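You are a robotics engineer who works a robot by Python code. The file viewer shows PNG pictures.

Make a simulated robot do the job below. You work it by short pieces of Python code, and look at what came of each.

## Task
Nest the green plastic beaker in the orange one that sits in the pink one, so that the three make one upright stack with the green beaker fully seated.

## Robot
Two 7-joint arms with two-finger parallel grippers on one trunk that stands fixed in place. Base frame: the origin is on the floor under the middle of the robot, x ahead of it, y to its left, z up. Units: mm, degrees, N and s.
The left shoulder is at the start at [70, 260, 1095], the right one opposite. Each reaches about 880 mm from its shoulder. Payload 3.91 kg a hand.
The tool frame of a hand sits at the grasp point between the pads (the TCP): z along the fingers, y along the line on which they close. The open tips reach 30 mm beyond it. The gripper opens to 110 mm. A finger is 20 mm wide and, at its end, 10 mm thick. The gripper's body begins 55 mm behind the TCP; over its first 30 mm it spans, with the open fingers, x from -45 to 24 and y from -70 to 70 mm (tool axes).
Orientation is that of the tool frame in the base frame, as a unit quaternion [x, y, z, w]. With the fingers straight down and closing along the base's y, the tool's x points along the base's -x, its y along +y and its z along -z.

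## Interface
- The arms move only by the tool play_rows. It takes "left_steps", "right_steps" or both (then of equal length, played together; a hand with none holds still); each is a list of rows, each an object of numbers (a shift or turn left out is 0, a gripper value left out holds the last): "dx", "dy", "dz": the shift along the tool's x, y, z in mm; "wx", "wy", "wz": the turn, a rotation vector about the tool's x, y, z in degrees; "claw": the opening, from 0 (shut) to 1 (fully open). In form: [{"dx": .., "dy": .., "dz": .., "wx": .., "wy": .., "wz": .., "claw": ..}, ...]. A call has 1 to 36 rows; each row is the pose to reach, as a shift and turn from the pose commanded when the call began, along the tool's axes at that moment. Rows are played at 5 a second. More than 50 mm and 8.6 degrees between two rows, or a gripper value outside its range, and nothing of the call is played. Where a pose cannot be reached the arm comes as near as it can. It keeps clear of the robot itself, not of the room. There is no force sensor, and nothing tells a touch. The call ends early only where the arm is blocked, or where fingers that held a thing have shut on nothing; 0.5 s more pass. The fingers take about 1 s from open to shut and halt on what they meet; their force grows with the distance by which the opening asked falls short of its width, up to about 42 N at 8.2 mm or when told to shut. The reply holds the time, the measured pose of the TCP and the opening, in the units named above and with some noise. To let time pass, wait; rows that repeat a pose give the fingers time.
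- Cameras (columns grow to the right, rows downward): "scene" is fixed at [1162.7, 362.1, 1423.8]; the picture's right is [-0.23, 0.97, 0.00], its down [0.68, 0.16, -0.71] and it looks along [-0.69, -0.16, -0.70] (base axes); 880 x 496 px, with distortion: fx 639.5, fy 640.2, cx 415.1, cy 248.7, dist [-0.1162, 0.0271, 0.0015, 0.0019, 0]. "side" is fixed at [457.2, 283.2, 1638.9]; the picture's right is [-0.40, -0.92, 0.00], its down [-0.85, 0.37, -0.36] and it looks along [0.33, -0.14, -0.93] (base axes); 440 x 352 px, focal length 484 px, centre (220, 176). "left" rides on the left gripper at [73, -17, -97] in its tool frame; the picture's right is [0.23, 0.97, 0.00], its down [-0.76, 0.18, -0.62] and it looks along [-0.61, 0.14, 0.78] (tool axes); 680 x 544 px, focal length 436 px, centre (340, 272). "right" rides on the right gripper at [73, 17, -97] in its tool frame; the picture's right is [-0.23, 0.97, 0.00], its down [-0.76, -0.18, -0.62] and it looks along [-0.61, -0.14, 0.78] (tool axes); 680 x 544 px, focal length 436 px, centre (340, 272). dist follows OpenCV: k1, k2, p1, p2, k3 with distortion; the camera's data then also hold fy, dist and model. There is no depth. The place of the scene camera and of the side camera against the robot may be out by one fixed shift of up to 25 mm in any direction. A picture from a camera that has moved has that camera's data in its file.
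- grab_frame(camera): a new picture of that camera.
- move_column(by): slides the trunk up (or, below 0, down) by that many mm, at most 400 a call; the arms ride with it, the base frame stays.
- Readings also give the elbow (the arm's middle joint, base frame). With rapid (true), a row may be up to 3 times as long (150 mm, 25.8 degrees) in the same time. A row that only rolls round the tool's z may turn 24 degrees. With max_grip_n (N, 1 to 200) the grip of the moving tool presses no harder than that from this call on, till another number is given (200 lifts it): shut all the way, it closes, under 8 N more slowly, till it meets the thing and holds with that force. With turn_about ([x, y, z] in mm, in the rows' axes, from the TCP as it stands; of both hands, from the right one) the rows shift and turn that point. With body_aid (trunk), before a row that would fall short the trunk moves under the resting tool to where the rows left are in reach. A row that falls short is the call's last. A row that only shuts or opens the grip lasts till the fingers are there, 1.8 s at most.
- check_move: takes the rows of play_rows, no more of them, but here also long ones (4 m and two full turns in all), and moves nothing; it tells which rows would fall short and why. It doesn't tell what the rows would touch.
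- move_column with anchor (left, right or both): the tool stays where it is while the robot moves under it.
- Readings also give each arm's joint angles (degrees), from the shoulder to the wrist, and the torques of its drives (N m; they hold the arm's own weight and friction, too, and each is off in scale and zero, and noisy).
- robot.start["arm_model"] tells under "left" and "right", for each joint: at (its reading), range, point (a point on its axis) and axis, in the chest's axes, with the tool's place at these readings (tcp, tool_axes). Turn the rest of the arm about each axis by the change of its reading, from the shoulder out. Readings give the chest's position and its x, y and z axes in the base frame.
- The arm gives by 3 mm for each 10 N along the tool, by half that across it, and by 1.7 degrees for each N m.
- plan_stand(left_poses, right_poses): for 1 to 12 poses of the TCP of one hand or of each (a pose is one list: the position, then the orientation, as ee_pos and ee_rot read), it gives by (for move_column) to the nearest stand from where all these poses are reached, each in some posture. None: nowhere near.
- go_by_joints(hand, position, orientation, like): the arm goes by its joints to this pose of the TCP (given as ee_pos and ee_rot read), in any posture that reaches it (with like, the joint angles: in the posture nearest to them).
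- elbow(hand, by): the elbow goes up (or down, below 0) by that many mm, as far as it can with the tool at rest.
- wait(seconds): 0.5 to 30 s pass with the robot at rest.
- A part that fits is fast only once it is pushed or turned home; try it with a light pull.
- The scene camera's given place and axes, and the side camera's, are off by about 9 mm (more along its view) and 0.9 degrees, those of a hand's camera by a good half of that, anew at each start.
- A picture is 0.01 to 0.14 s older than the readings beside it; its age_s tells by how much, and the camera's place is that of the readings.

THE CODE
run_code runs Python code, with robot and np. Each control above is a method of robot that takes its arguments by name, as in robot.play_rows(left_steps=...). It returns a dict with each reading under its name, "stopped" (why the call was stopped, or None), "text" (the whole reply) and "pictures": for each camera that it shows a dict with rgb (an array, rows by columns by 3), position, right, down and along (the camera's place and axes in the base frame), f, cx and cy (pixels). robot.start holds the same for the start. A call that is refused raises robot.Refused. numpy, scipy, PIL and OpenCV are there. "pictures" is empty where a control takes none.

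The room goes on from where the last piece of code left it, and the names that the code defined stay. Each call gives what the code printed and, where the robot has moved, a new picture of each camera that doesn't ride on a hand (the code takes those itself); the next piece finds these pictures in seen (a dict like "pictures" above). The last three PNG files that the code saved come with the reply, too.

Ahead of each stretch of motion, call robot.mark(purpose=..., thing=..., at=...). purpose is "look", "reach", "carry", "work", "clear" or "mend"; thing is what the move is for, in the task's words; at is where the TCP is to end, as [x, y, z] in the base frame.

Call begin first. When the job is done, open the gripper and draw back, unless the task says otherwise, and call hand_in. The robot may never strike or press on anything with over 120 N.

Request:
begin()

```text
The code runs in /workdir/runs/start0.
time_s: 0.0
left_ee_pos: [479.6, 412.5, 1071.3]
left_ee_rot: [0.0, 1.0, 0.0, 0.0]
left_grip_width: 109.8
left_joint angles: [-25.8, 144.2, 26.4, 101.6, -65.9, 43.1, 136.6]
left_joint torques: [15.55, 8.44, 4.51, -4.98, 0.07, 0.45, 0.02]
left_elbow: [231.2, 471.8, 1366.4]
right_ee_pos: [528.0, -25.1, 1036.8]
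right_ee_rot: [0.0, 1.0, 0.0, 0.0]
right_grip_width: 110.3
right_joint angles: [139.9, -5.9, -135.4, 88.4, -38.8, 50.7, -172.4]
right_joint torques: [18.1, 4.7, 2.49, -7.28, 0.33, -0.05, -0.18]
right_elbow: [325.8, -200.8, 1364.6]
trunk travel left (down, up): [-605.0, 335.0]
chest position: [-0.6, 0.9, 1095.0]
chest axes: [[1.0, -0.0002, -0.0002], [0.0002, 1.0, -0.0002], [0.0002, 0.0002, 1.0]]
at 0 s; pictures: scene, side
```

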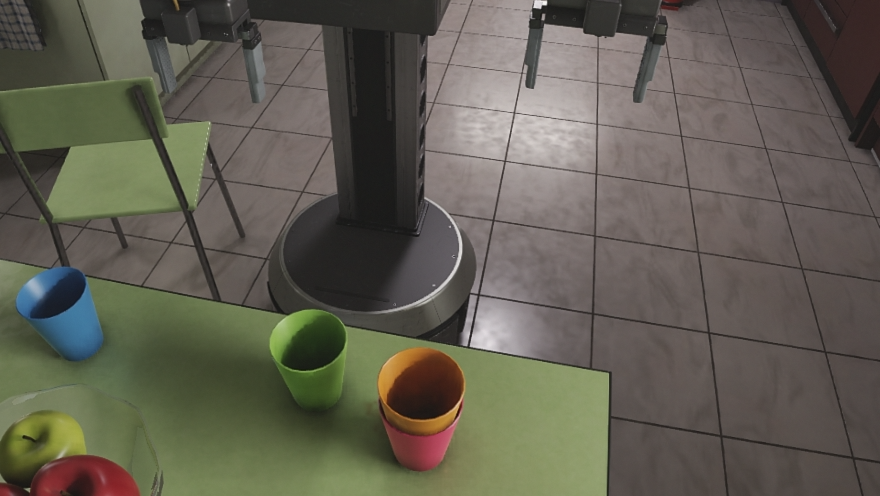

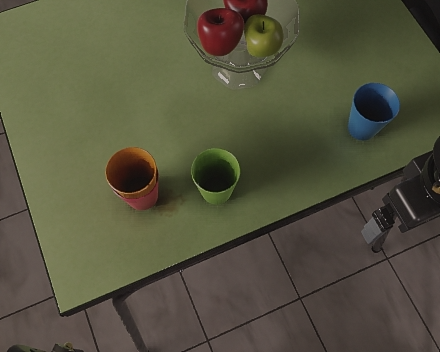

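```python
from PIL import Image
import cv2
print(robot.start.keys())
print(robot.start['arm_model'])
P={}
for c in ['scene','side','left','right']:
    r=robot.grab_frame(camera=c)
    P[c]=r['pictures'][c]
    print(c,{k:v for k,v in P[c].items() if k!='rgb'})
def crop(p,box,s,name):
    im=Image.fromarray(p['rgb']).crop(box); im=im.resize((im.width*s,im.height*s),Image.BICUBIC); im.save(name)
crop(P['scene'],(250,290,490,490),5,'a.png')
crop(P['side'],(90,130,260,220),7,'b.png')
Image.fromarray(np.hstack([P['left']['rgb'],P['right']['rgb']])).save('c.png')
```

```text
dict_keys(['stopped', 'text', 'time_s', 'left_ee_pos', 'left_ee_rot', 'left_grip_width', 'left_joint angles', 'left_joint torques', 'left_elbow', 'right_ee_pos', 'right_ee_rot', 'right_grip_width', 'right_joint angles', 'right_joint torques', 'right_elbow', 'trunk travel left (down, up)', 'chest position', 'chest axes', 'pictures', 'arm_model'])
{'left': {'at': [-25.77, 144.16, 26.41, 101.6, -65.86, 43.15, 136.63], 'range': [[-66.0, 170.0], [-23.0, 147.0], [-147.0, 147.0], [2.0, 144.0], [-84.0, 84.0], [-115.0, 115.0], [-172.0, 172.0]], 'point': [[69.8, 187.6, 0.1], [69.8, 259.9, 0.1], [109.8, 326.4, 83.0], [231.6, 470.3, 271.7], [440.7, 376.5, 223.6], [479.3, 413.0, 167.1], [479.3, 413.0, 112.1]], 'axis': [[0.0, -1.0, -0.0002], [0.9007, 0.0001, -0.4345], [-0.3523, -0.5854, -0.7302], [0.1727, 0.7262, -0.6654], [-0.53, -0.5009, -0.6842], [-0.687, 0.7267, 0.0001], [-0.0003, -0.0004, 1.0]], 'slides': [False, False, False, False, False, False, False], 'tcp': [479.4, 413.0, -22.9], 'tool_axes': [[-1.0, -0.0003, -0.0003], [-0.0003, 1.0, 0.0004], [0.0003, 0.0004, -1.0]]}, 'right': {'at': [139.89, -5.92, -135.42, 88.42, -38.79, 50.71, -172.43], 'range': [[-66.0, 170.0], [-23.0, 147.0], [-147.0, 147.0], [2.0, 144.0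], [-84.0, 84.0], [-115.0, 115.0], [-172.0, 172.0]], 'point': [[69.8, -188.0, 0.1], [69.8, -260.4, 0.0], [142.6, -248.7, 86.4], [327.7, -199.7, 272.0], [466.8, -34.5, 181.6], [526.4, -26.5, 132.6], [526.4, -26.5, 77.6]], 'axis': [[0.0, -1.0, -0.0002], [0.7649, 0.0001, -0.6442], [0.6408, 0.103, 0.7608], [-0.5842, 0.7084, 0.3961], [0.6268, 0.0838, 0.7747], [-0.1323, 0.9912, -0.0001], [0.0012, 0.0, -1.0]], 'slides': [False, False, False, False, False, False, False], 'tcp': [526.6, -26.5, -57.4], 'tool_axes': [[-1.0, -0.0006, -0.0012], [-0.0006, 1.0, 0.0], [0.0012, 0.0, -1.0]]}}
scene {'position': array([1162.7,  362.1, 1423.8]), 'right': array([-0.2316,  0.9728,  0.    ]), 'down': array([ 0.6829,  0.1626, -0.7122]), 'along': array([-0.6928, -0.1649, -0.702 ]), 'f': 639.5, 'cx': 415.1, 'cy': 248.7, 'fy': 640.2, 'dist': array([-0.1162,  0.0271,  0.0015,  0.0019,  0.    ]), 'model': 'radial', 'age_s': 0.085}
side {'position': array([ 457.2,  283.2, 1638.9]), 'right': array([-0.4002, -0.9164,  0.    ]), 'down': array([-0.8542,  0.3731, -0.3621]), 'along': array([ 0.3319, -0.1449, -0.9321]), 'f': 483.6, 'cx': 220.0, 'cy': 176.0, 'age_s': 0.111}
left {'position': array([ 407.5,  395.3, 1168.7]), 'right': array([-2.264e-01,  9.740e-01,  3.000e-04]), 'down': array([0.7617, 0.1769, 0.6234]), 'along': array([ 0.6071,  0.1414, -0.7819]), 'f': 436.1, 'cx': 340.0, 'cy': 272.0, 'age_s': 0.094}
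right {'position': array([ 454. ,   -8.2, 1134.8]), 'right': array([ 0.2285,  0.9735, -0.0012]), 'down': array([ 0.7611, -0.1779,  0.6237]), 'along': array([ 0.607 , -0.1435, -0.7816]), 'f': 436.1, 'cx': 340.0, 'cy': 272.0, 'age_s': 0.082}
at 0 s; pictures: a.png, b.png, c.png
```

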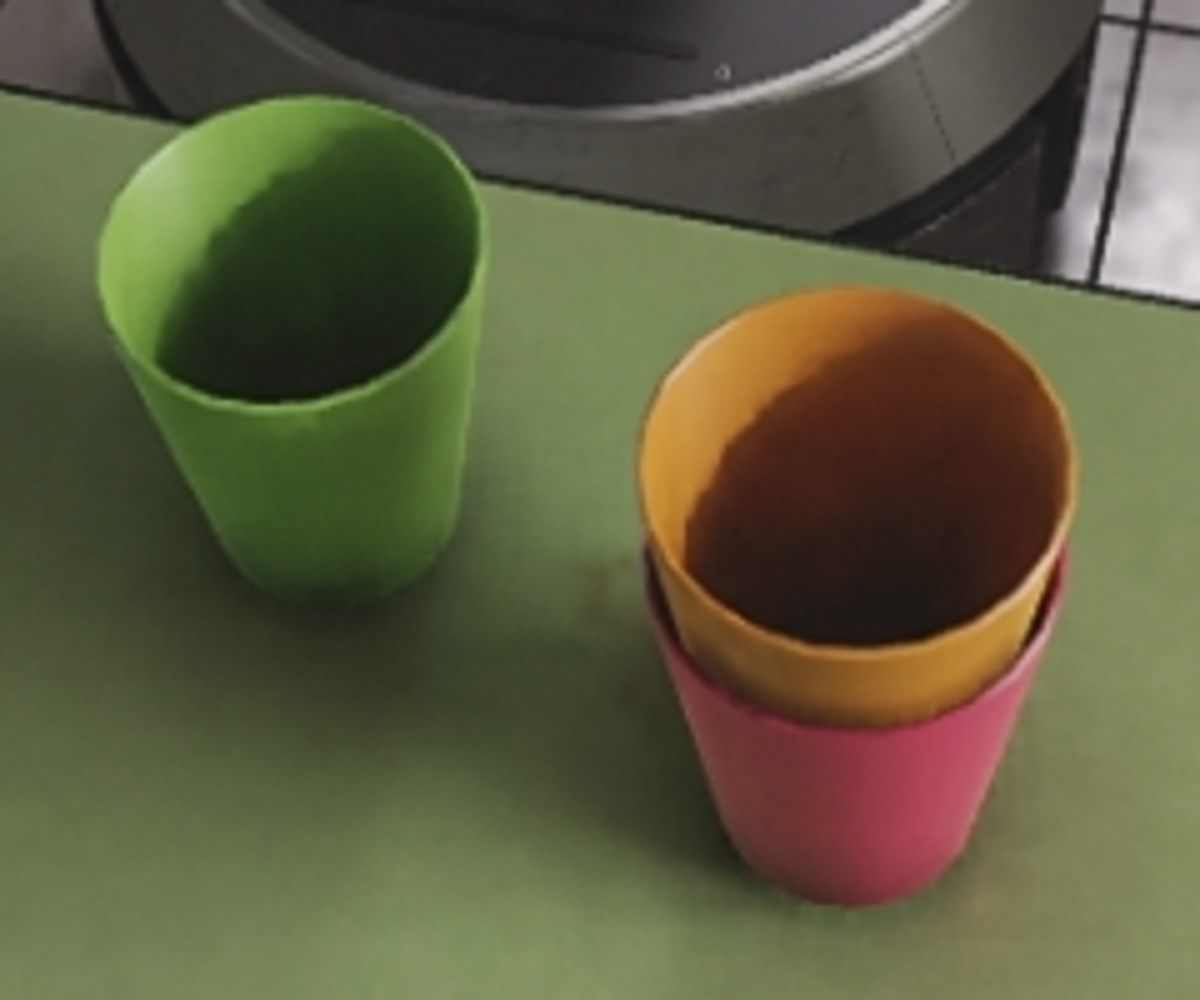

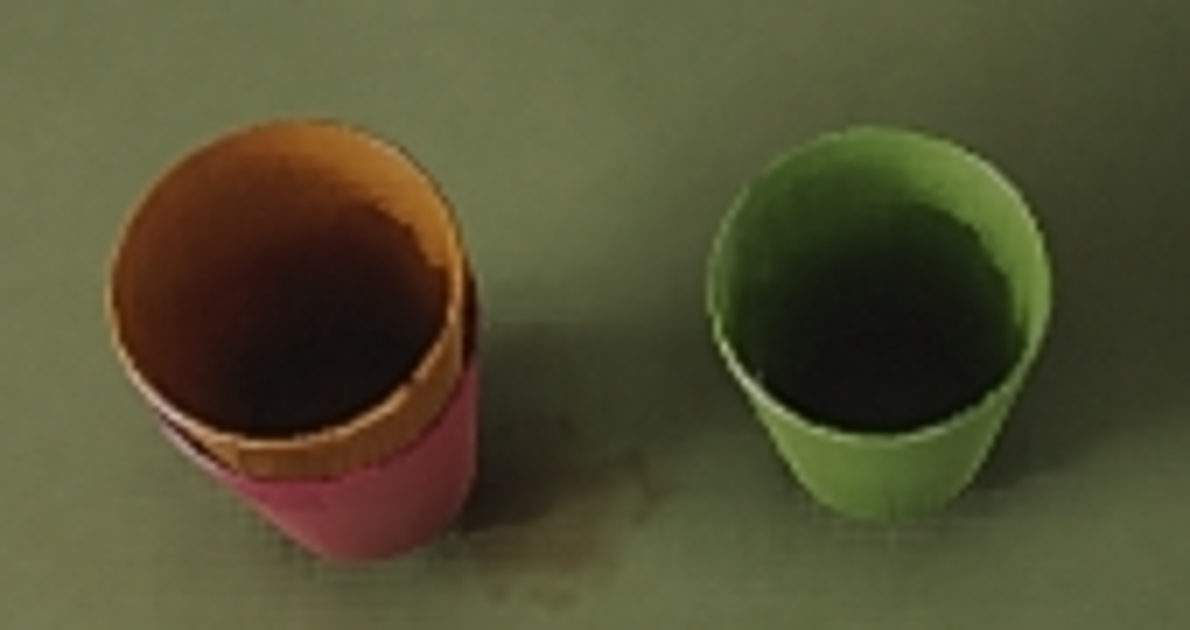

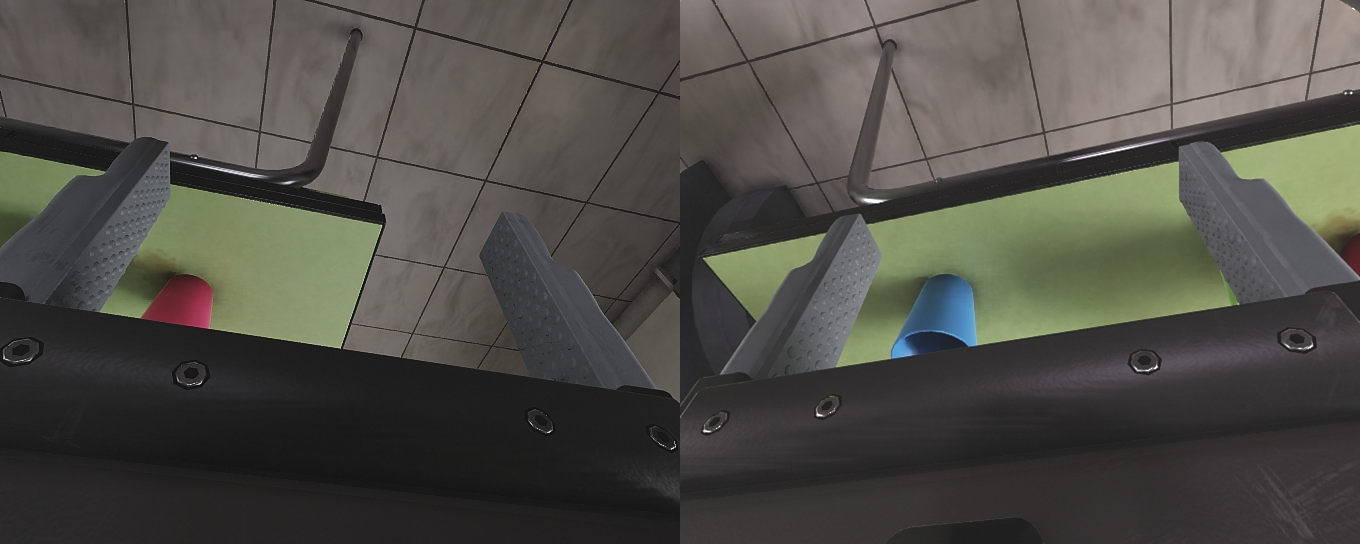

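```python
from scipy.optimize import least_squares
from scipy.spatial.transform import Rotation as Rot
def ray(p,uv):
    uv=np.atleast_2d(np.array(uv,float))
    if 'dist' in p:
        K=np.array([[p['f'],0,p['cx']],[0,p['fy'],p['cy']],[0,0,1]])
        n=cv2.undistortPoints(uv.reshape(-1,1,2),K,np.array(p['dist'])).reshape(-1,2)
    else: n=(uv-[p['cx'],p['cy']])/p['f']
    d=n[:,:1]*p['right']+n[:,1:]*p['down']+p['along']
    return d/np.linalg.norm(d,axis=1,keepdims=True)
def proj(p,X):
    X=np.atleast_2d(np.array(X,float))-p['position']
    c=np.stack([X@p['right'],X@p['down'],X@p['along']],1)
    if 'dist' in p:
        K=np.array([[p['f'],0,p['cx']],[0,p['fy'],p['cy']],[0,0,1]])
        return cv2.projectPoints(c,np.zeros(3),np.zeros(3),K,np.array(p['dist']))[0].reshape(-1,2)
    return c[:,:2]/c[:,2:]*p['f']+[p['cx'],p['cy']]
def onz(p,uv,z):
    d=ray(p,uv); t=(z-p['position'][2])/d[:,2]; return p['position']+d*t[:,None]
def tri(obs):
    A=np.zeros((3,3));b=np.zeros(3)
    for p,uv in obs:
        d=ray(p,uv)[0];M=np.eye(3)-np.outer(d,d);A+=M;b+=M@p['position']
    X=np.linalg.solve(A,b)
    return X,[np.round(proj(p,X)[0]-uv,1) for p,uv in obs]
sc=lambda L:np.array(L)/5+[250,290]
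sd=lambda L:np.array(L)/7+[90,130]
g_sc=sc([(98,270),(120,195),(190,125),(310,94),(400,113),(460,160),(488,225),(468,295),(400,372),(290,412),(200,400),(128,350)])
o_sc=sc([(639,470),(662,380),(740,312),(850,285),(950,305),(1040,370),(1078,470),(1050,555),(960,632),(860,656),(760,637),(675,570)])
g_sd=sd([(707,290),(735,200),(800,143),(880,125),(970,150),(1030,210),(1052,290),(1025,370),(960,425),(880,443),(790,420),(730,365)])
o_sd=sd([(106,295),(135,215),(210,143),(305,117),(390,143),(445,200),(467,280),(440,355),(370,420),(280,445),(190,422),(130,365)])
def fitc(obs,x0):
    def f(x): return np.concatenate([np.linalg.norm(onz(p,uv,x[2])[:,:2]-x[:2],axis=1)-x[3] for p,uv in obs])
    s=least_squares(f,x0); return s.x.round(1),np.std(s.fun).round(2)
print('g',fitc([(P['scene'],g_sc),(P['side'],g_sd)],[720,170,850,40]))
print('o',fitc([(P['scene'],o_sc),(P['side'],o_sd)],[760,290,870,40]))
for nm,a,b in [('g',g_sc,g_sd),('o',o_sc,o_sd)]:
  for z in [840,860,880,900]:
    out=[]
    for p,uv in [(P['scene'],a),(P['side'],b)]:
        X=onz(p,uv,z)[:,:2]
        s=least_squares(lambda x:np.linalg.norm(X-x[:2],axis=1)-x[2],[*X.mean(0),40]); out.append(s.x.round(1))
    print(nm,z,out)
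print('corner',tri([(P['scene'],(610,373)),(P['side'],(60,313))]))
print('corner',tri([(P['scene'],(610,373)),(P['left'],(382,225))]))
print('corner',tri([(P['scene'],(610,373)),(P['side'],(60,313)),(P['left'],(382,225))]))
for h in ['left','right']:
    t=np.array(robot.start[h+'_ee_pos'])
    print(h,proj(P['scene'],[t+[0,60,-30],t+[0,-60,-30]]),proj(P['side'],[t+[0,60,-30],t+[0,-60,-30]]))
crop(P['scene'],(500,0,700,120),6,'a.png')
crop(P['scene'],(110,0,310,120),6,'b.png')
crop(P['left'],(100,170,420,370),4,'c.png')
```

```text
g (array([756.8, 151. , 840.8,  44.7]), np.float64(7.7))
o (array([803.1, 291. , 871. ,  44.2]), np.float64(5.61))
g 840 [array([757.9, 140.2,  44.8]), array([754.9, 161.8,  43.7])]
g 860 [array([771.8, 147.8,  43.2]), array([747.4, 164.8,  42.6])]
g 880 [array([785.6, 155.4,  41.7]), array([740. , 167.8,  41.5])]
g 900 [array([799.5, 163. ,  40.2]), array([732.5, 170.9,  40.4])]
o 840 [array([784.2, 278.8,  47.1]), array([815.8, 299.3,  44.8])]
o 860 [array([797.2, 281.6,  45.5]), array([806.8, 298.9,  43.7])]
o 880 [array([810.1, 284.5,  43.9]), array([797.8, 298.5,  42.6])]
o 900 [array([823.1, 287.3,  42.3]), array([788.8, 298.1,  41.5])]
corner (array([650.16501173, 504.9689443 , 741.04258192]), [array([5.7, 0. ]), array([ 3.9, -1.7])])
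corner (array([656.49660586, 499.33869484, 748.11183723]), [array([2.4, 0.1]), array([-2.5, -0.7])])
corner (array([653.20392625, 503.18696131, 747.39817678]), [array([ 5.4, -1.2]), array([ 3.3, -4.1]), array([ 1.6, -2.8])])
left [[645.18542254  96.30607539]
 [541.71275116  82.40976739]] [[ 55.71152973 417.23333945]
 [156.78577321 370.6143623 ]]
right [[277.80944912  96.4970975 ]
 [192.28404562  86.73703299]] [[368.51744504 232.48605482]
 [444.48537196 198.50351861]]
at 0 s; pictures: a.png, b.png, c.png
```

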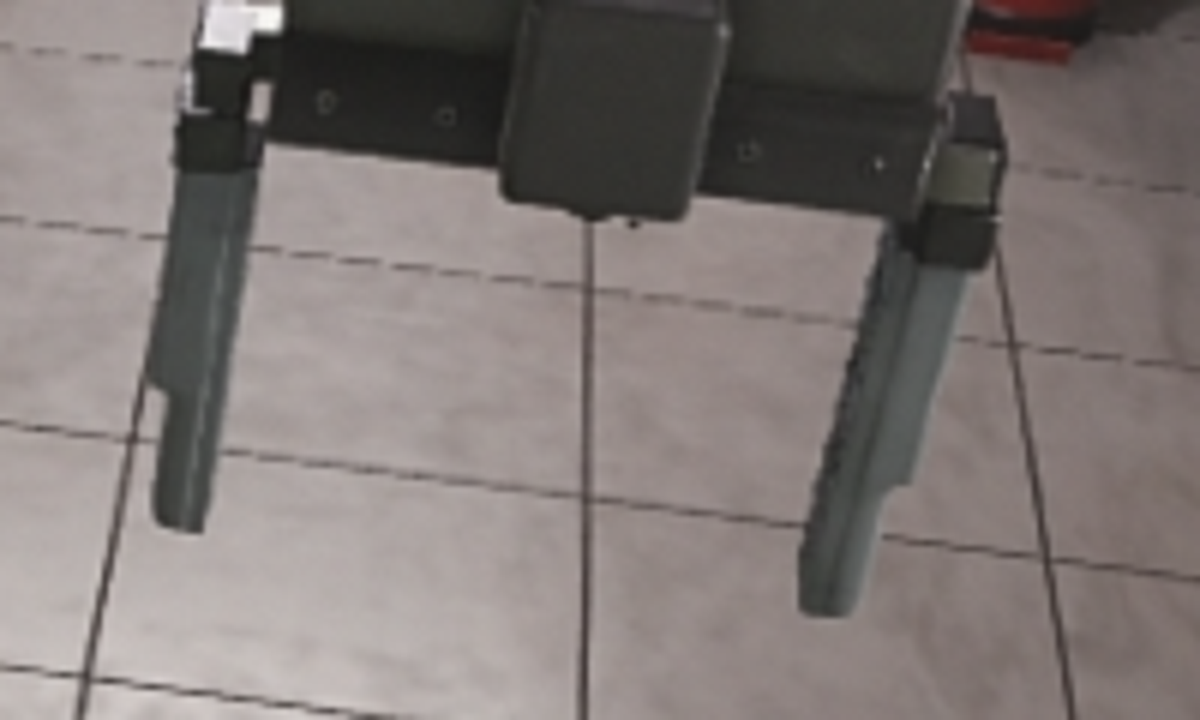

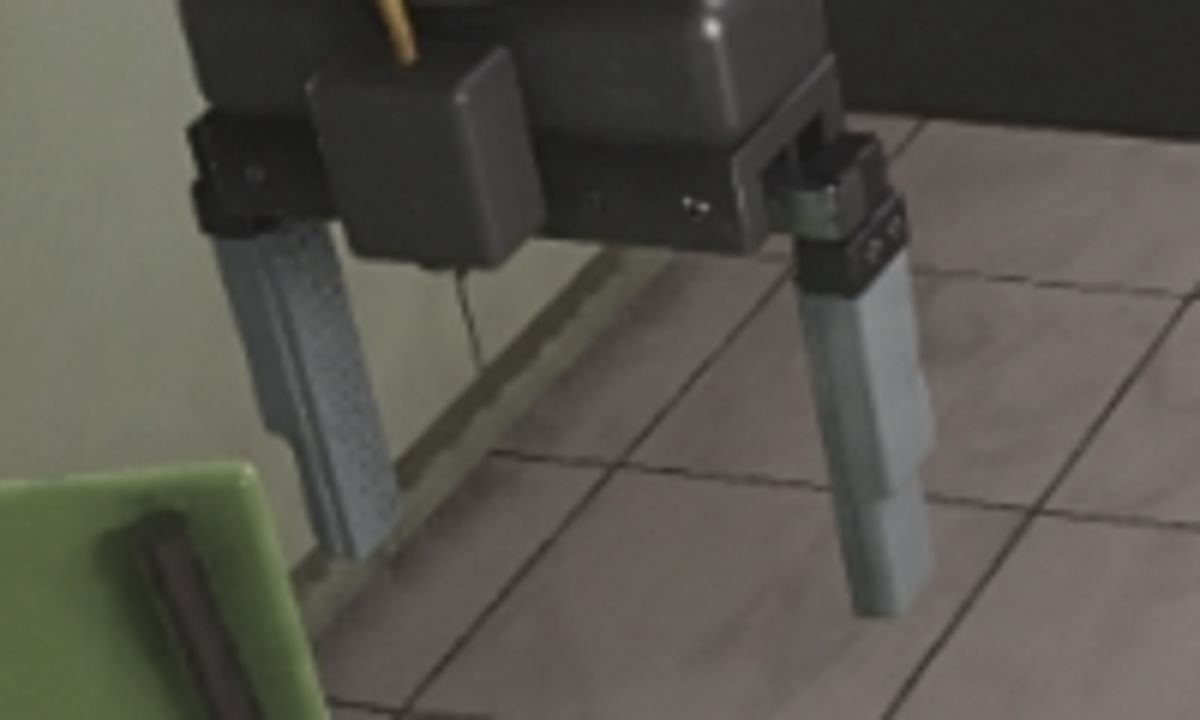

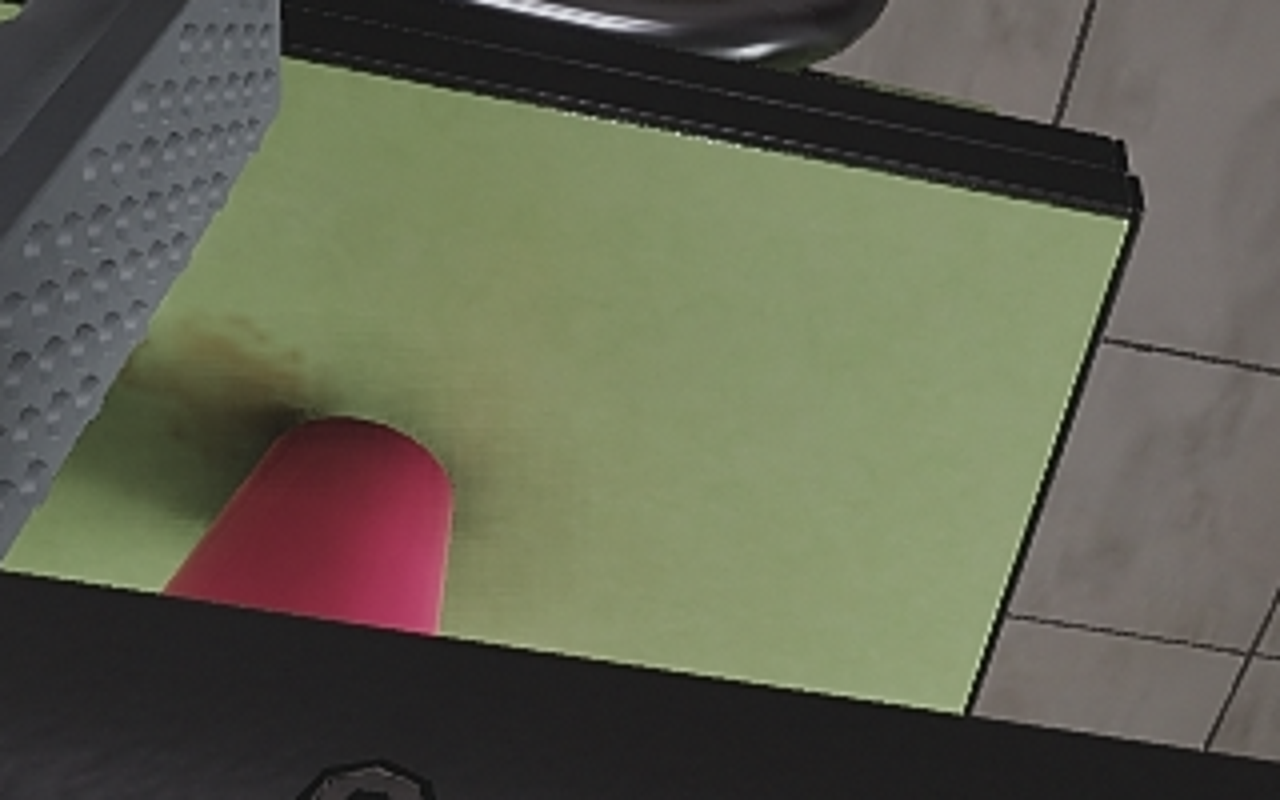

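```python
def avg(c,n=6):
    L=[robot.grab_frame(camera=c)['pictures'][c] for i in range(n)]
    p=dict(L[0]); p['rgbf']=np.mean([l['rgb'].astype(float) for l in L],0); p['rgb']=p['rgbf'].round().astype(np.uint8)
    for k in ['position','right','down','along']: p[k]=np.mean([l[k] for l in L],0)
    return p
for c in P: P[c]=avg(c)
def cropg(p,box,s,name,g=0.5):
    a=(255*(p['rgbf']/255)**g).astype(np.uint8)
    im=Image.fromarray(a).crop(box); im=im.resize((im.width*s,im.height*s),Image.BICUBIC); im.save(name)
cropg(P['side'],(90,130,260,220),7,'a.png',0.45)
cropg(P['side'],(320,70,440,270),5,'b.png',0.7)
cropg(P['scene'],(0,250,150,380),7,'c.png',0.8)
R0=Rot.from_quat([0,1,0,0])
def ori(t,yaw=0): return Rot.from_euler('z',yaw,degrees=True)*Rot.from_euler('y',-t,degrees=True)*R0
for t in [0,30,40,45,50,60,70]:
    q=list(ori(t).as_quat())
    r=robot.plan_stand(left_poses=[[752,160,860]+q,[752,160,1010]+q,[795,300,1010]+q,[795,300,880]+q])
    print(t,ori(t).apply([0,0,1]).round(2),r['text'])
```

```text
0 [ 0.  0. -1.] by: None
30 [ 0.5   0.   -0.87] by: 0.0
40 [ 0.64  0.   -0.77] by: 0.0
45 [ 0.71  0.   -0.71] by: 0.0
50 [ 0.77  0.   -0.64] by: 0.0
60 [ 0.87  0.   -0.5 ] by: 0.0
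70 [ 0.94  0.   -0.34] by: -100.0
at 0 s; pictures: scene, side, a.png, b.png, c.png
```

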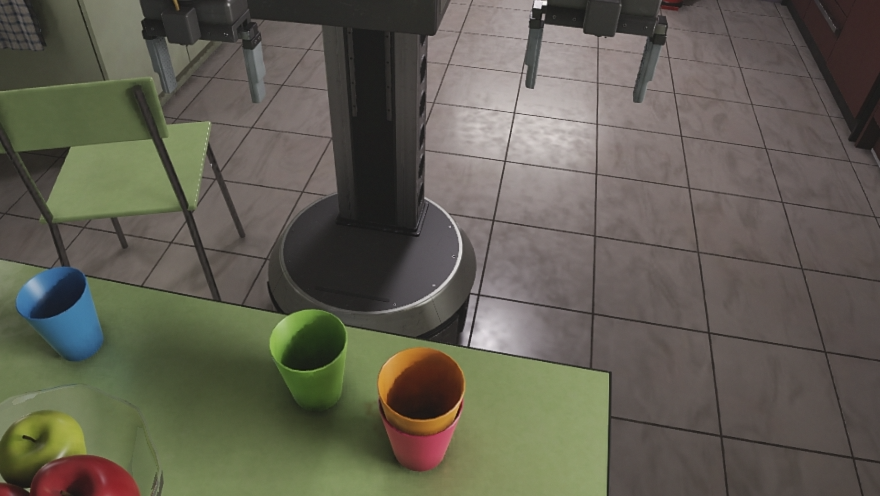

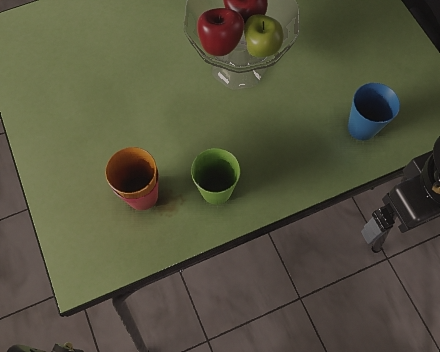

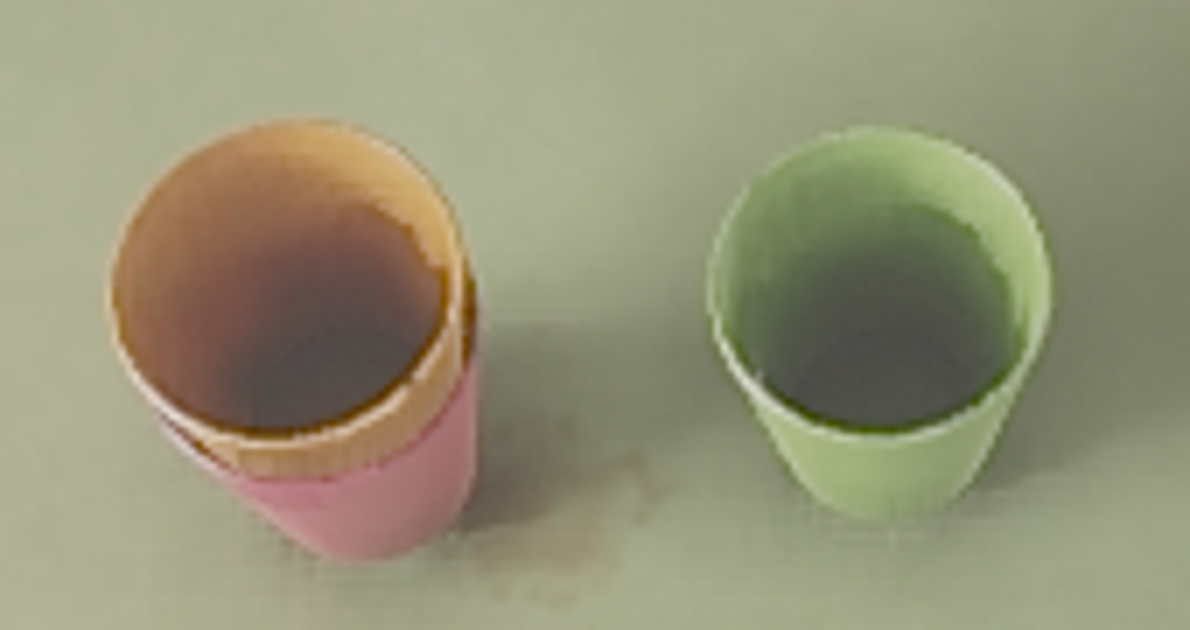

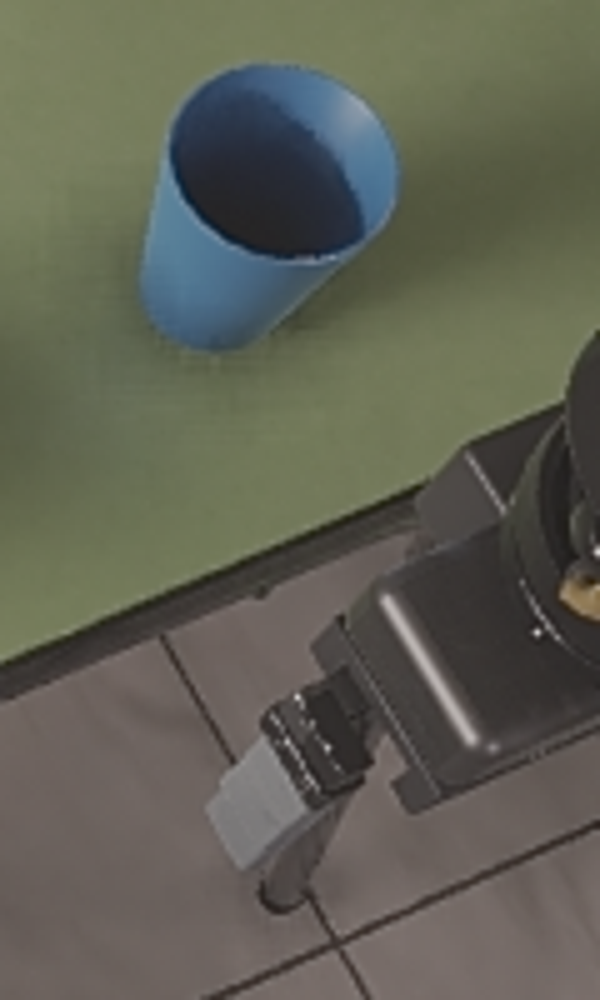

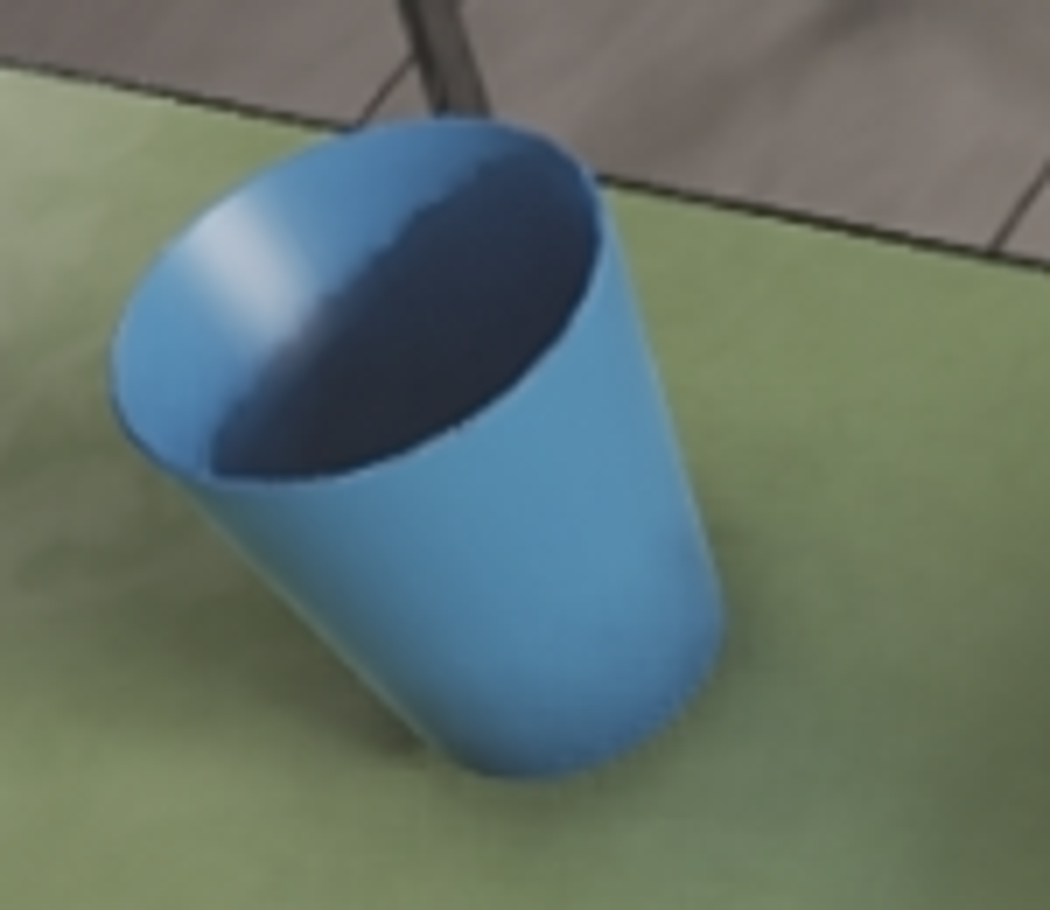

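```python
def adj(p,x):
    q=dict(p); B=np.stack([p['right'],p['down'],p['along']],1)
    U,_,V=np.linalg.svd(B); B=U@V
    B2=B@Rot.from_rotvec(np.radians(x[3:6])).as_matrix()
    q['position']=p['position']+B@x[:3]; q['right'],q['down'],q['along']=B2.T
    return q
TH=np.linspace(0,2*np.pi,181)
def circ(c,r): return np.array(c)+r*np.stack([np.cos(TH),np.sin(TH),0*TH],1)
def sdist(poly,uv):
    # signed distance to convex hull
    from scipy.spatial import ConvexHull
    h=ConvexHull(poly); return (np.array(uv)@h.equations[:,:2].T+h.equations[:,2]).max(1)
tl=np.array([480,412.4,1071.5]); tr=np.array([527.5,-25.3,1037.2])
OB=[] # (picture key, cam, kind, which, uv)
OB+=[('scene','scene','rim','g',g_sc),('scene','scene','rim','o',o_sc),('side','side','rim','g',g_sd),('side','side','rim','o',o_sd)]
OB+=[('scene','scene','rim','b',np.array([(108,370),(150,270),(250,178),(350,130),(460,113),(560,143),(607,220),(565,325),(460,427),(300,487),(190,478),(130,440)])/7+[0,250])]
OB+=[('side','side','rim','b',np.array([(167,145),(195,88),(265,63),(340,85),(385,130),(401,180),(375,238),(300,263),(230,245),(185,200)])/5+[320,70])]
OB+=[('scene','scene','rim','p',sc([(641,565),(1068,565),(850,735),(740,708),(970,703)]))]
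OB+=[('scene','scene','sil','g',sc([(160,430),(215,535),(260,588),(330,605),(400,590),(450,540),(468,420)]))]
OB+=[('scene','scene','sil','p',sc([(680,700),(720,815),(770,882),(850,906),(920,890),(965,840),(1010,730)]))]
OB+=[('scene','scene','sil','b',np.array([(280,575),(400,710),(520,778),(620,757),(700,690),(723,620),(665,400)])/7+[0,250])]
OB+=[('side','side','sil','g',sd([(790,455),(830,505),(885,521),(940,507),(990,440)]))]
OB+=[('side','side','sil','p',sd([(250,503),(310,548),(365,562),(430,543),(472,490),(480,400)]))]
OB+=[('side','side','sil','b',np.array([(152,210),(140,285),(160,333),(210,352),(262,337),(320,285)])/5+[320,70])]
OB+=[('left','left','sil','p',np.array([(170,585),(230,503),(285,435),(345,416),(410,437),(452,490),(441,620)])/4+[100,170])]
OB+=[('right','right','sil','b',np.array([(910,320),(930,281),(950,274),(968,281),(974,295),(976,330)])-[680,0]+0.5)]
PT=[('scene','scene',tl+[9,-60,-30],(530,88.3)),('scene','scene',tl+[9,60,-30],(638,102.5)),('scene','scene',tr+[9,60,-30],(256.3,102.7)),('scene','scene',tr+[9,-60,-30],(168,93.3)),
    ('side','side',tr+[0,64,-29],(365,238.4))]
CORN=[('scene','scene',(609.5,373.5)),('side','side',(60.5,313)),('left','left',(382,225))]
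EDGE=[('scene','scene',[(0,260),(149,289),(250,308.7),(489,351.5)]),('side','side',[(320,202.5),(403,167)]),('left','left',[(171,184)]),('right','right',[(30,257),(678,125)])]
CI={'scene':0,'side':6,'left':12,'right':18}
def unpack(x):
    zt,H,R,r,pit=x[24:29]; g=x[29:31]; s=x[31:33]; b=x[33:35]
    return dict(zt=zt,H=H,R=R,r=r,pit=pit,base={'g':np.r_[g,zt],'p':np.r_[s,zt],'o':np.r_[s+x[38:40],zt+pit],'b':np.r_[b,zt]},corner=np.r_[x[35:37],zt],ang=x[37])
def res(x,show=False):
    m=unpack(x); out=[]; C={}
    def cam(k,c):
        if k not in C: C[k]=adj(P[k],x[CI[c]:CI[c]+6])
        return C[k]
    for k,c,kind,w,uv in OB:
        X=circ(m['base'][w]+[0,0,m['H']],m['R'])
        if kind=='sil': X=np.vstack([X,circ(m['base'][w]+[0,0,1],m['r'])])
        e=sdist(proj(cam(k,c),X),uv); out.append(e/0.7)
        if show: print(k,kind,w,e.round(1))
    for k,c,X,uv in PT:
        e=proj(cam(k,c),X)[0]-uv; out.append(e/1.0)
        if show: print(k,'pt',e.round(1))
    for k,c,uv in CORN:
        e=proj(cam(k,c),m['corner'])[0]-uv; out.append(e/0.7)
        if show: print(k,'corner',e.round(1))
    n=np.array([np.cos(np.radians(m['ang'])),np.sin(np.radians(m['ang'])),0])
    for k,c,uv in EDGE:
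        e=(onz(cam(k,c),uv,m['zt'])-m['corner'])@n; out.append(e/2)
        if show: print(k,'edge',e.round(1))
    out.append(x[:12]/np.tile([12,12,14,.7,.7,.7],2)); out.append(x[12:24]/np.tile([3,3,4,.35,.35,.35],2)); out.append(x[38:40]/1.5)
    return np.concatenate(out)
x0=np.r_[np.zeros(24),745,110,43,28,22,757,155,803,295,740,-150,653,503,0,0,0]
S=least_squares(res,x0,x_scale='jac'); res(S.x,True)
np.set_printoptions(suppress=True,precision=2,linewidth=160)
print(S.x[:24].reshape(4,6)); print(unpack(S.x)); print(np.sqrt(np.diag(np.linalg.inv(S.jac.T@S.jac)))[24:])
```

```text
scene rim g [-0.7 -0.6  0.3  0.3  0.2  0.1  0.5 -0.7 -0.1  0.6  0.2 -0.4]
scene rim o [-0.5  0.1 -0.2 -0.2 -0.4  0.   0.5 -0.3 -0.4  0.1  0.2 -0.4]
side rim g [ 0.5  0.3  0.4  0.3  0.  -0.1  0.2  0.2  0.2  0.2  0.3  0.5]
side rim o [ 0.5 -0.5 -0.3  0.3  0.1 -0.1  0.4 -0.  -0.2 -0.2 -0.4 -0.3]
scene rim b [ 0.2 -0.6 -0.5 -0.1  0.1 -0.   0.1 -1.1 -0.3  0.3  0.4  0.6]
side rim b [ 0.3  0.5  0.2 -0.4 -0.4  0.3  0.5 -0.2 -0.2 -0.5]
scene rim p [ 0.1  0.8  0.   0.4 -0.4]
scene sil g [ 0.8  0.9  0.1 -0.7 -0.   0.1 -0. ]
scene sil p [ 0.6  0.5 -0.1 -0.3  0.3 -0.1  0.3]
scene sil b [-1.3 -0.1 -0.4  0.2  0.2 -0.3  0.2]
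side sil g [-0.7 -0.2  0.1  0.2 -0. ]
side sil p [0.4 0.1 0.  0.3 0.4 0.4]
side sil b [ 0.3 -0.3  0.4 -0.2 -0.   0.1]
left sil p [-0.   0.2 -0.2  0.2 -0.1 -0.1  0.5]
right sil b [-1.  -0.6  0.5  0.7 -0.6 -1.2]
scene pt [ 0.3 -0.2]
scene pt [-0.2 -0.2]
scene pt [0.2 0.3]
scene pt [ 0.1 -0.3]
side pt [ 0.4 -0.1]
scene corner [-0.1  0.1]
side corner [0.5 0. ]
left corner [0.4 0.1]
scene edge [ 0.8 -0.1  0.3 -1.5]
side edge [0.1 0.3]
left edge [-0.]
right edge [-1.1  0.6]
[[  7.48 -10.4   22.53  -0.15   0.63   0.33]
 [  3.29   1.91  -0.63   0.64  -0.16  -0.22]
 [  0.94   0.63  -3.25  -0.08   0.04   0.19]
 [ -0.72   0.29  -4.03  -0.15  -0.08  -0.3 ]]
{'zt': np.float64(759.1548026519603), 'H': np.float64(102.36426969286643), 'R': np.float64(42.33412565031426), 'r': np.float64(28.63768897139086), 'pit': np.float64(29.8351802176201), 'base': {'g': array([753.82, 160.66, 759.15]), 'p': array([798.96, 295.07, 759.15]), 'o': array([799.04, 295.41, 788.99]), 'b': array([ 760.63, -164.96,  759.15])}, 'corner': array([651.06, 502.1 , 759.15]), 'ang': np.float64(0.1414381858806778)}
[1.82 0.91 0.17 0.29 0.83 1.15 1.09 1.36 1.2  1.41 1.74 1.82 1.32 0.19 0.52 0.39]
at 0 s; pictures: none, as the robot has not moved
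```

```python
from scipy.spatial.transform import Slerp
def mkrows(p0,Rr,poses,claw=None):
    rows=[]
    for i,(p,Q) in enumerate(poses):
        d=Rr.inv().apply(np.array(p,float)-p0); w=np.degrees((Rr.inv()*Q).as_rotvec())
        r=dict(dx=d[0],dy=d[1],dz=d[2],wx=w[0],wy=w[1],wz=w[2]); r={k:float(v) for k,v in r.items()}
        if claw is not None and claw[i] is not None: r['claw']=float(claw[i])
        rows.append(r)
    return rows
rs=[robot.grab_frame(camera='side') for i in range(6)]
cp=np.mean([r['left_ee_pos'] for r in rs],0); cR=R0; print(cp,[r['left_ee_rot'] for r in rs][:2])
Qg=ori(45,-12); ax=Qg.apply([0,0,1])
G=np.array([753.8,160.7,861.5])-8*ax; pre=G-90*ax
Qp=ori(45,-4); axp=Qp.apply([0,0,1])
PL=np.array([799,295.3,921.2])-8*axp
print(G,pre,PL)
r=robot.check_move(left_steps=mkrows(cp,cR,[(pre,Qg),(G,Qg),(G+[0,0,150],Qg),(PL+[0,0,95],Qp),(PL,Qp),(PL-120*axp,Qp)]))
print(r['text'])
```

```text
Traceback (most recent call last):
  File "code5", line 12, in <module>
    cp=np.mean([r['left_ee_pos'] for r in rs],0); cR=R0; print(cp,[r['left_ee_rot'] for r in rs][:2])
                ~^^^^^^^^^^^^^^^
KeyError: 'left_ee_pos'
at 0 s; pictures: none, as the robot has not moved
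```

```python
cp=np.array(robot.start['left_ee_pos'],float); cR=R0
Qg=ori(45,-12); ax=Qg.apply([0,0,1])
G=np.array([753.8,160.7,861.5])-8*ax; pre=G-90*ax
Qp=ori(45,-4); axp=Qp.apply([0,0,1])
PL=np.array([799,295.3,921.2])-8*axp
print(G,pre,PL)
r=robot.check_move(left_steps=mkrows(cp,cR,[(pre,Qg),(G,Qg),(G+[0,0,150],Qg),(PL+[0,0,95],Qp),(PL,Qp),(PL-120*axp,Qp)]))
print(r['text'])
```

```text
[748.27 161.88 867.16] [686.02 175.11 930.8 ] [793.36 295.69 926.86]
left hand would fall short: row 1, 2, 3, 4, 5, 6 (row 1: joint 1, 2 at its end (1 is at the shoulder); short by 52.0 mm and 7.0 degrees; another posture of the arm reaches the last pose; with body_aid the robot looks for a place from which the rows are in reach)
at 0 s; pictures: scene, side
```

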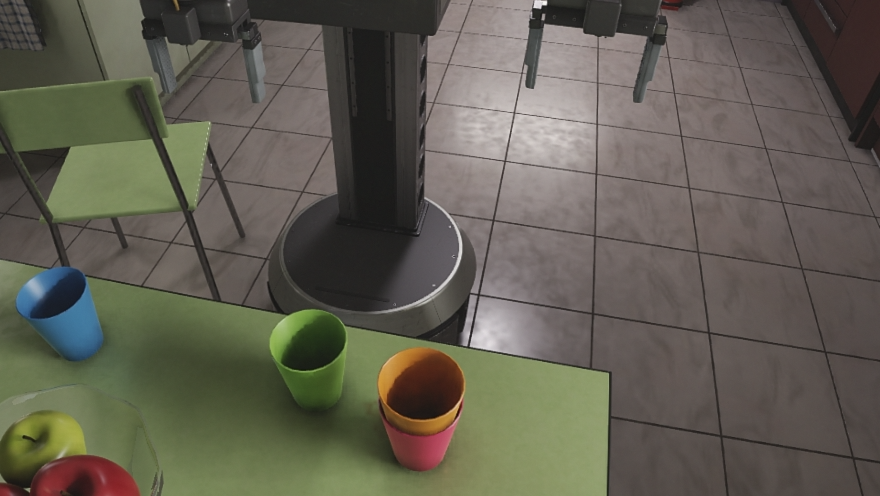

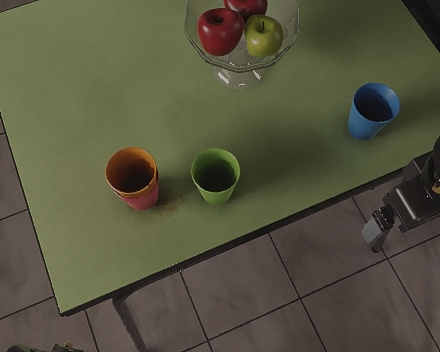

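```python
AM=robot.start['arm_model']['left']; at=np.array(AM['at']); rng=np.array(AM['range'])
def fk(q,AM=AM,dz=0):
    Rm=np.eye(3); t=np.zeros(3); pts=[]
    for i in range(7):
        a=np.array(AM['axis'][i]); a/=np.linalg.norm(a); p=np.array(AM['point'][i])
        pts.append(Rm@p+t)
        Ri=Rot.from_rotvec(a*np.radians(q[i]-AM['at'][i])).as_matrix()
        t=t+Rm@(p-Ri@p); Rm=Rm@Ri
    o=np.array([0,0,1095+dz])
    return Rm@np.array(AM['tcp'])+t+o, Rot.from_matrix(Rm@np.array(AM['tool_axes']).T), np.array(pts)+o
def ik(p,Q,q0,dz=0,w=0.02):
    def f(q):
        a,b,_=fk(q,dz=dz); return np.r_[a-p,5*np.degrees((Q.inv()*b).as_rotvec()),w*(q-q0)]
    s=least_squares(f,np.clip(q0,rng[:,0]+3.1,rng[:,1]-3.1),bounds=(rng[:,0]+3,rng[:,1]-3),max_nfev=60)
    return s.x,np.linalg.norm(s.fun[:6])
WP=[(pre,Qg),(G,Qg),(G+[0,0,150],Qg),(PL+[0,0,95],Qp),(PL,Qp),(PL-120*axp,Qp)]
for dz in [0,-60,-100,-150,-200]:
    q=at.copy(); print('dz',dz)
    for p,Q in WP:
        q,e=ik(p,Q,q,dz); print('  ',q.round(0),round(e,1),fk(q,dz=dz)[2][3].round(0))
rg=np.random.default_rng(0)
print('others')
for i in range(20):
    q,e=ik(G,Qg,rg.uniform(rng[:,0],rng[:,1]),0,0.005)
    if e<1: print(q.round(0),fk(q)[2][3].round(0))
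```

```text
dz 0
   [-63. 144.  54. 107. -34. -21. 142.] 55.7 [ 364.  462. 1225.]
   [-63. 144.  44. 102. -21. -17. 136.] 121.3 [ 364.  465. 1220.]
   [-63. 144.  66.  96. -41. -12. 136.] 77.3 [ 363.  460. 1230.]
   [-63. 144.  60.  80. -41.  -6. 131.] 43.2 [ 364.  461. 1228.]
   [-63. 144.  44.  86. -26.  -9. 136.] 64.7 [ 364.  465. 1220.]
   [-57. 144.  53.  93. -44. -10. 143.] 0.0 [ 348.  462. 1257.]
dz -60
   [-63. 144.  65. 104. -45. -18. 142.] 41.3 [ 363.  460. 1170.]
   [-63. 144.  52. 100. -28. -15. 137.] 97.4 [ 364.  463. 1164.]
   [-63. 144.  75.  93. -49. -10. 134.] 74.9 [ 362.  458. 1175.]
   [-63. 144.  71.  75. -51.  -5. 126.] 42.7 [ 363.  459. 1173.]
   [-63. 144.  54.  82. -35.  -7. 134.] 48.1 [ 364.  462. 1165.]
   [-54. 144.  59.  90. -52.  -5. 140.] 0.0 [ 338.  461. 1214.]
dz -100
   [-63. 144.  72. 102. -53. -15. 142.] 37.1 [ 362.  459. 1134.]
   [-63. 144.  58.  98. -34. -14. 136.] 86.1 [ 364.  461. 1127.]
   [-63. 144.  81.  91. -54.  -9. 132.] 77.9 [ 361.  458. 1138.]
   [-63. 144.  78.  73. -56.  -5. 123.] 47.6 [ 361.  458. 1136.]
   [-63. 144.  61.  79. -42.  -5. 131.] 42.8 [ 364.  461. 1128.]
   [-54. 144.  68.  85. -60.  -3. 136.] 0.0 [ 338.  459. 1176.]
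dz -150
   [-63. 144.  81.  99. -61. -13. 140.] 37.6 [ 361.  458. 1088.]
   [-63. 144.  66.  96. -41. -12. 136.] 77.3 [ 363.  460. 1080.]
   [-63. 144.  88.  88. -60.  -8. 129.] 86.3 [ 359.  457. 1092.]
   [-63. 144.  86.  70. -62.  -6. 119.] 58.6 [ 360.  457. 1091.]
   [-63. 144.  70.  76. -50.  -5. 127.] 42.4 [ 363.  459. 1082.]
   [-60. 144.  89.  77. -75.  -7. 127.] 5.2 [ 351.  457. 1107.]
dz -200
   [-63. 144.  89.  96. -67. -11. 138.] 44.0 [ 359.  457. 1042.]
   [-63. 144.  73.  93. -48. -10. 134.] 74.7 [ 362.  458. 1034.]
   [-60. 144.  89.  86. -61.  -6. 129.] 98.8 [ 350.  457. 1059.]
   [-60. 144.  89.  68. -65.  -6. 117.] 73.9 [ 352.  457. 1055.]
   [-63. 144.  79.  72. -57.  -5. 123.] 48.4 [ 361.  458. 1037.]
   [-55. 144.  88.  75. -76.  -4. 126.] 21.0 [ 337.  457. 1079.]
others
[  99.   22. -115.   80.  -38.  -21.  133.] [ 428.  378. 1137.]
[ 56.  12. -23.  75. -63. -64.  74.] [394. 327. 908.]
[ 64.  19. -43.  75. -63. -51.  91.] [407. 366. 955.]
[ 66.  21. -49.  75. -62. -48.  95.] [410. 374. 970.]
[ 45. -14.  -0.  81.  33. -80. -41.] [352. 169. 858.]
[ 105.   18. -129.   81.  -31.  -17.  142.] [ 429.  357. 1171.]
at 0 s; pictures: none, as the robot has not moved
```

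```python
print('cabinet foot',onz(P['scene'],[(855,145),(800,35)],0), onz(P['left'],[(625,330),(660,285)],0))
def segd(p,a,b):
    t=np.clip((p-a)@(b-a)/((b-a)@(b-a)),0,1); return np.linalg.norm(p-a-t*(b-a))
for q0 in [[60,20,-30,90,-60,-60,80],[70,28,-55,90,-62,-48,95],[85,32,-80,90,-55,-35,115],[100,30,-105,90,-45,-25,130],[115,22,-130,90,-31,-17,142]]:
    q,e=ik(pre,Qg,np.array(q0,float)); print('target',q.round(0),round(e,1))
    for s in np.linspace(0,1,7):
        a,b,pts=fk(at+s*(q-at)); print('    ',a.round(0),b.apply([0,0,1]).round(2),pts[3].round(0),round(segd(a,cp,pre)))
    qq=q
    for p,Q in WP[1:]:
        qq,e=ik(p,Q,qq); print('  ->',qq.round(0),round(e,1))
```

```text
cabinet foot [[-1241.77  1623.77     0.  ]
 [-2252.69  1608.8      0.  ]] [[1344.82 1735.7     0.  ]
 [1117.64 1714.51    0.  ]]
target [ 76.  28. -57.  93. -81. -43. 125.] 0.0
     [ 479.  413. 1072.] [ 0.  0. -1.] [ 232.  470. 1367.] 1
     [ 448.  560. 1065.] [ 0.26 -0.01 -0.97] [ 134.  567. 1309.] 151
     [426. 630. 982.] [ 0.39 -0.04 -0.92] [  86.  625. 1198.] 241
     [461. 605. 879.] [ 0.44 -0.11 -0.89] [ 112.  637. 1077.] 273
     [544. 498. 822.] [ 0.47 -0.17 -0.86] [200. 601. 992.] 259
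     [633. 343. 842.] [ 0.54 -0.18 -0.82] [315. 523. 975.] 163
     [686. 175. 931.] [ 0.69 -0.15 -0.71] [ 410.  414. 1028.] 0
  -> [ 73.  24. -64.  76. -58. -41. 104.] 0.0
  -> [ 89.  21. -60.  72. -78. -35. 115.] 0.0
  -> [ 91.  28. -61.  58. -70. -30. 101.] 0.0
  -> [ 81.  31. -64.  63. -60. -32.  99.] 0.0
  -> [ 89.  39. -61.  87. -81. -32. 123.] 0.0
target [ 76.  28. -57.  93. -81. -43. 125.] 0.0
     [ 479.  413. 1072.] [ 0.  0. -1.] [ 232.  470. 1367.] 1
     [ 448.  560. 1065.] [ 0.26 -0.01 -0.97] [ 134.  567. 1309.] 151
     [426. 630. 982.] [ 0.39 -0.04 -0.92] [  86.  625. 1198.] 241
     [461. 605. 879.] [ 0.44 -0.11 -0.89] [ 112.  637. 1077.] 273
     [544. 498. 822.] [ 0.47 -0.17 -0.86] [200. 601. 992.] 259
     [633. 343. 842.] [ 0.54 -0.18 -0.82] [315. 523. 975.] 163
     [686. 175. 931.] [ 0.69 -0.15 -0.71] [ 410.  414. 1028.] 0
  -> [ 73.  24. -64.  76. -58. -41. 104.] 0.0
  -> [ 89.  21. -60.  72. -78. -35. 115.] 0.0
  -> [ 91.  28. -61.  58. -70. -30. 101.] 0.0
  -> [ 81.  31. -64.  63. -60. -32.  99.] 0.0
  -> [ 89.  39. -61.  87. -81. -32. 123.] 0.0
target [ 88.  31. -79.  96. -68. -34. 132.] 0.0
     [ 479.  413. 1072.] [ 0.  0. -1.] [ 232.  470. 1367.] 1
     [ 441.  563. 1063.] [ 0.26 -0.03 -0.97] [ 126.  566. 1313.] 156
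     [420. 628. 974.] [ 0.39 -0.08 -0.92] [  78.  624. 1203.] 243
     [462. 590. 870.] [ 0.45 -0.17 -0.88] [ 108.  638. 1086.] 268
     [551. 472. 821.] [ 0.47 -0.24 -0.85] [ 204.  606. 1013.] 246
     [636. 320. 847.] [ 0.53 -0.23 -0.81] [ 321.  534. 1016.] 146
     [686. 175. 931.] [ 0.69 -0.15 -0.71] [ 408.  432. 1091.] 0
  -> [ 84.  26. -85.  77. -52. -32. 116.] 0.0
  -> [ 98.  23. -80.  75. -68. -24. 123.] 0.0
  -> [ 99.  30. -82.  61. -63. -18. 111.] 0.0
  -> [ 90.  32. -84.  65. -54. -22. 110.] 0.0
  -> [ 99.  41. -81.  89. -71. -24. 128.] 0.0
target [ 103.   31. -105.   98.  -53.  -26.  140.] 0.0
     [ 479.  413. 1072.] [ 0.  0. -1.] [ 232.  470. 1367.] 1
     [ 434.  569. 1058.] [ 0.26 -0.05 -0.96] [ 117.  568. 1313.] 164
     [415. 622. 957.] [ 0.4  -0.15 -0.9 ] [  69.  626. 1197.] 247
     [470. 560. 852.] [ 0.45 -0.27 -0.85] [ 112.  637. 1081.] 265
     [562. 424. 814.] [ 0.46 -0.35 -0.81] [ 220.  602. 1026.] 227
     [637. 278. 848.] [ 0.51 -0.31 -0.8 ] [ 337.  528. 1060.] 124
     [686. 175. 931.] [ 0.69 -0.15 -0.71] [ 404.  426. 1164.] 0
  -> [  95.   24. -108.   79.  -42.  -23.  129.] 0.0
  -> [ 110.   23. -103.   78.  -56.  -13.  133.] 0.0
  -> [ 109.   29. -107.   65.  -52.   -6.  123.] 0.0
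  -> [ 101.   31. -109.   68.  -44.  -12.  123.] 0.0
  -> [ 113.   40. -106.   91.  -57.  -16.  135.] 0.0
target [ 117.   24. -130.   99.  -36.  -20.  151.] 0.0
     [ 479.  413. 1072.] [ 0.  0. -1.] [ 232.  470. 1367.] 1
     [ 428.  574. 1047.] [ 0.27 -0.09 -0.96] [ 108.  573. 1306.] 172
     [417. 607. 928.] [ 0.42 -0.24 -0.88] [  67.  630. 1178.] 249
     [486. 509. 825.] [ 0.45 -0.4  -0.79] [ 129.  634. 1064.] 262
     [574. 348. 803.] [ 0.43 -0.48 -0.76] [ 254.  586. 1033.] 202
     [633. 217. 842.] [ 0.47 -0.39 -0.79] [ 364.  500. 1103.] 109
     [686. 175. 931.] [ 0.69 -0.15 -0.71] [ 397.  390. 1238.] 0
  -> [ 106.   17. -132.   81.  -29.  -16.  144.] 0.0
  -> [ 121.   18. -128.   81.  -39.   -3.  146.] 0.0
  -> [ 119.   24. -133.   69.  -37.    4.  139.] 0.0
  -> [ 111.   25. -134.   71.  -30.   -4.  139.] 0.0
  -> [ 126.   34. -134.   94.  -40.   -8.  145.] 0.0
at 0 s; pictures: none, as the robot has not moved
```

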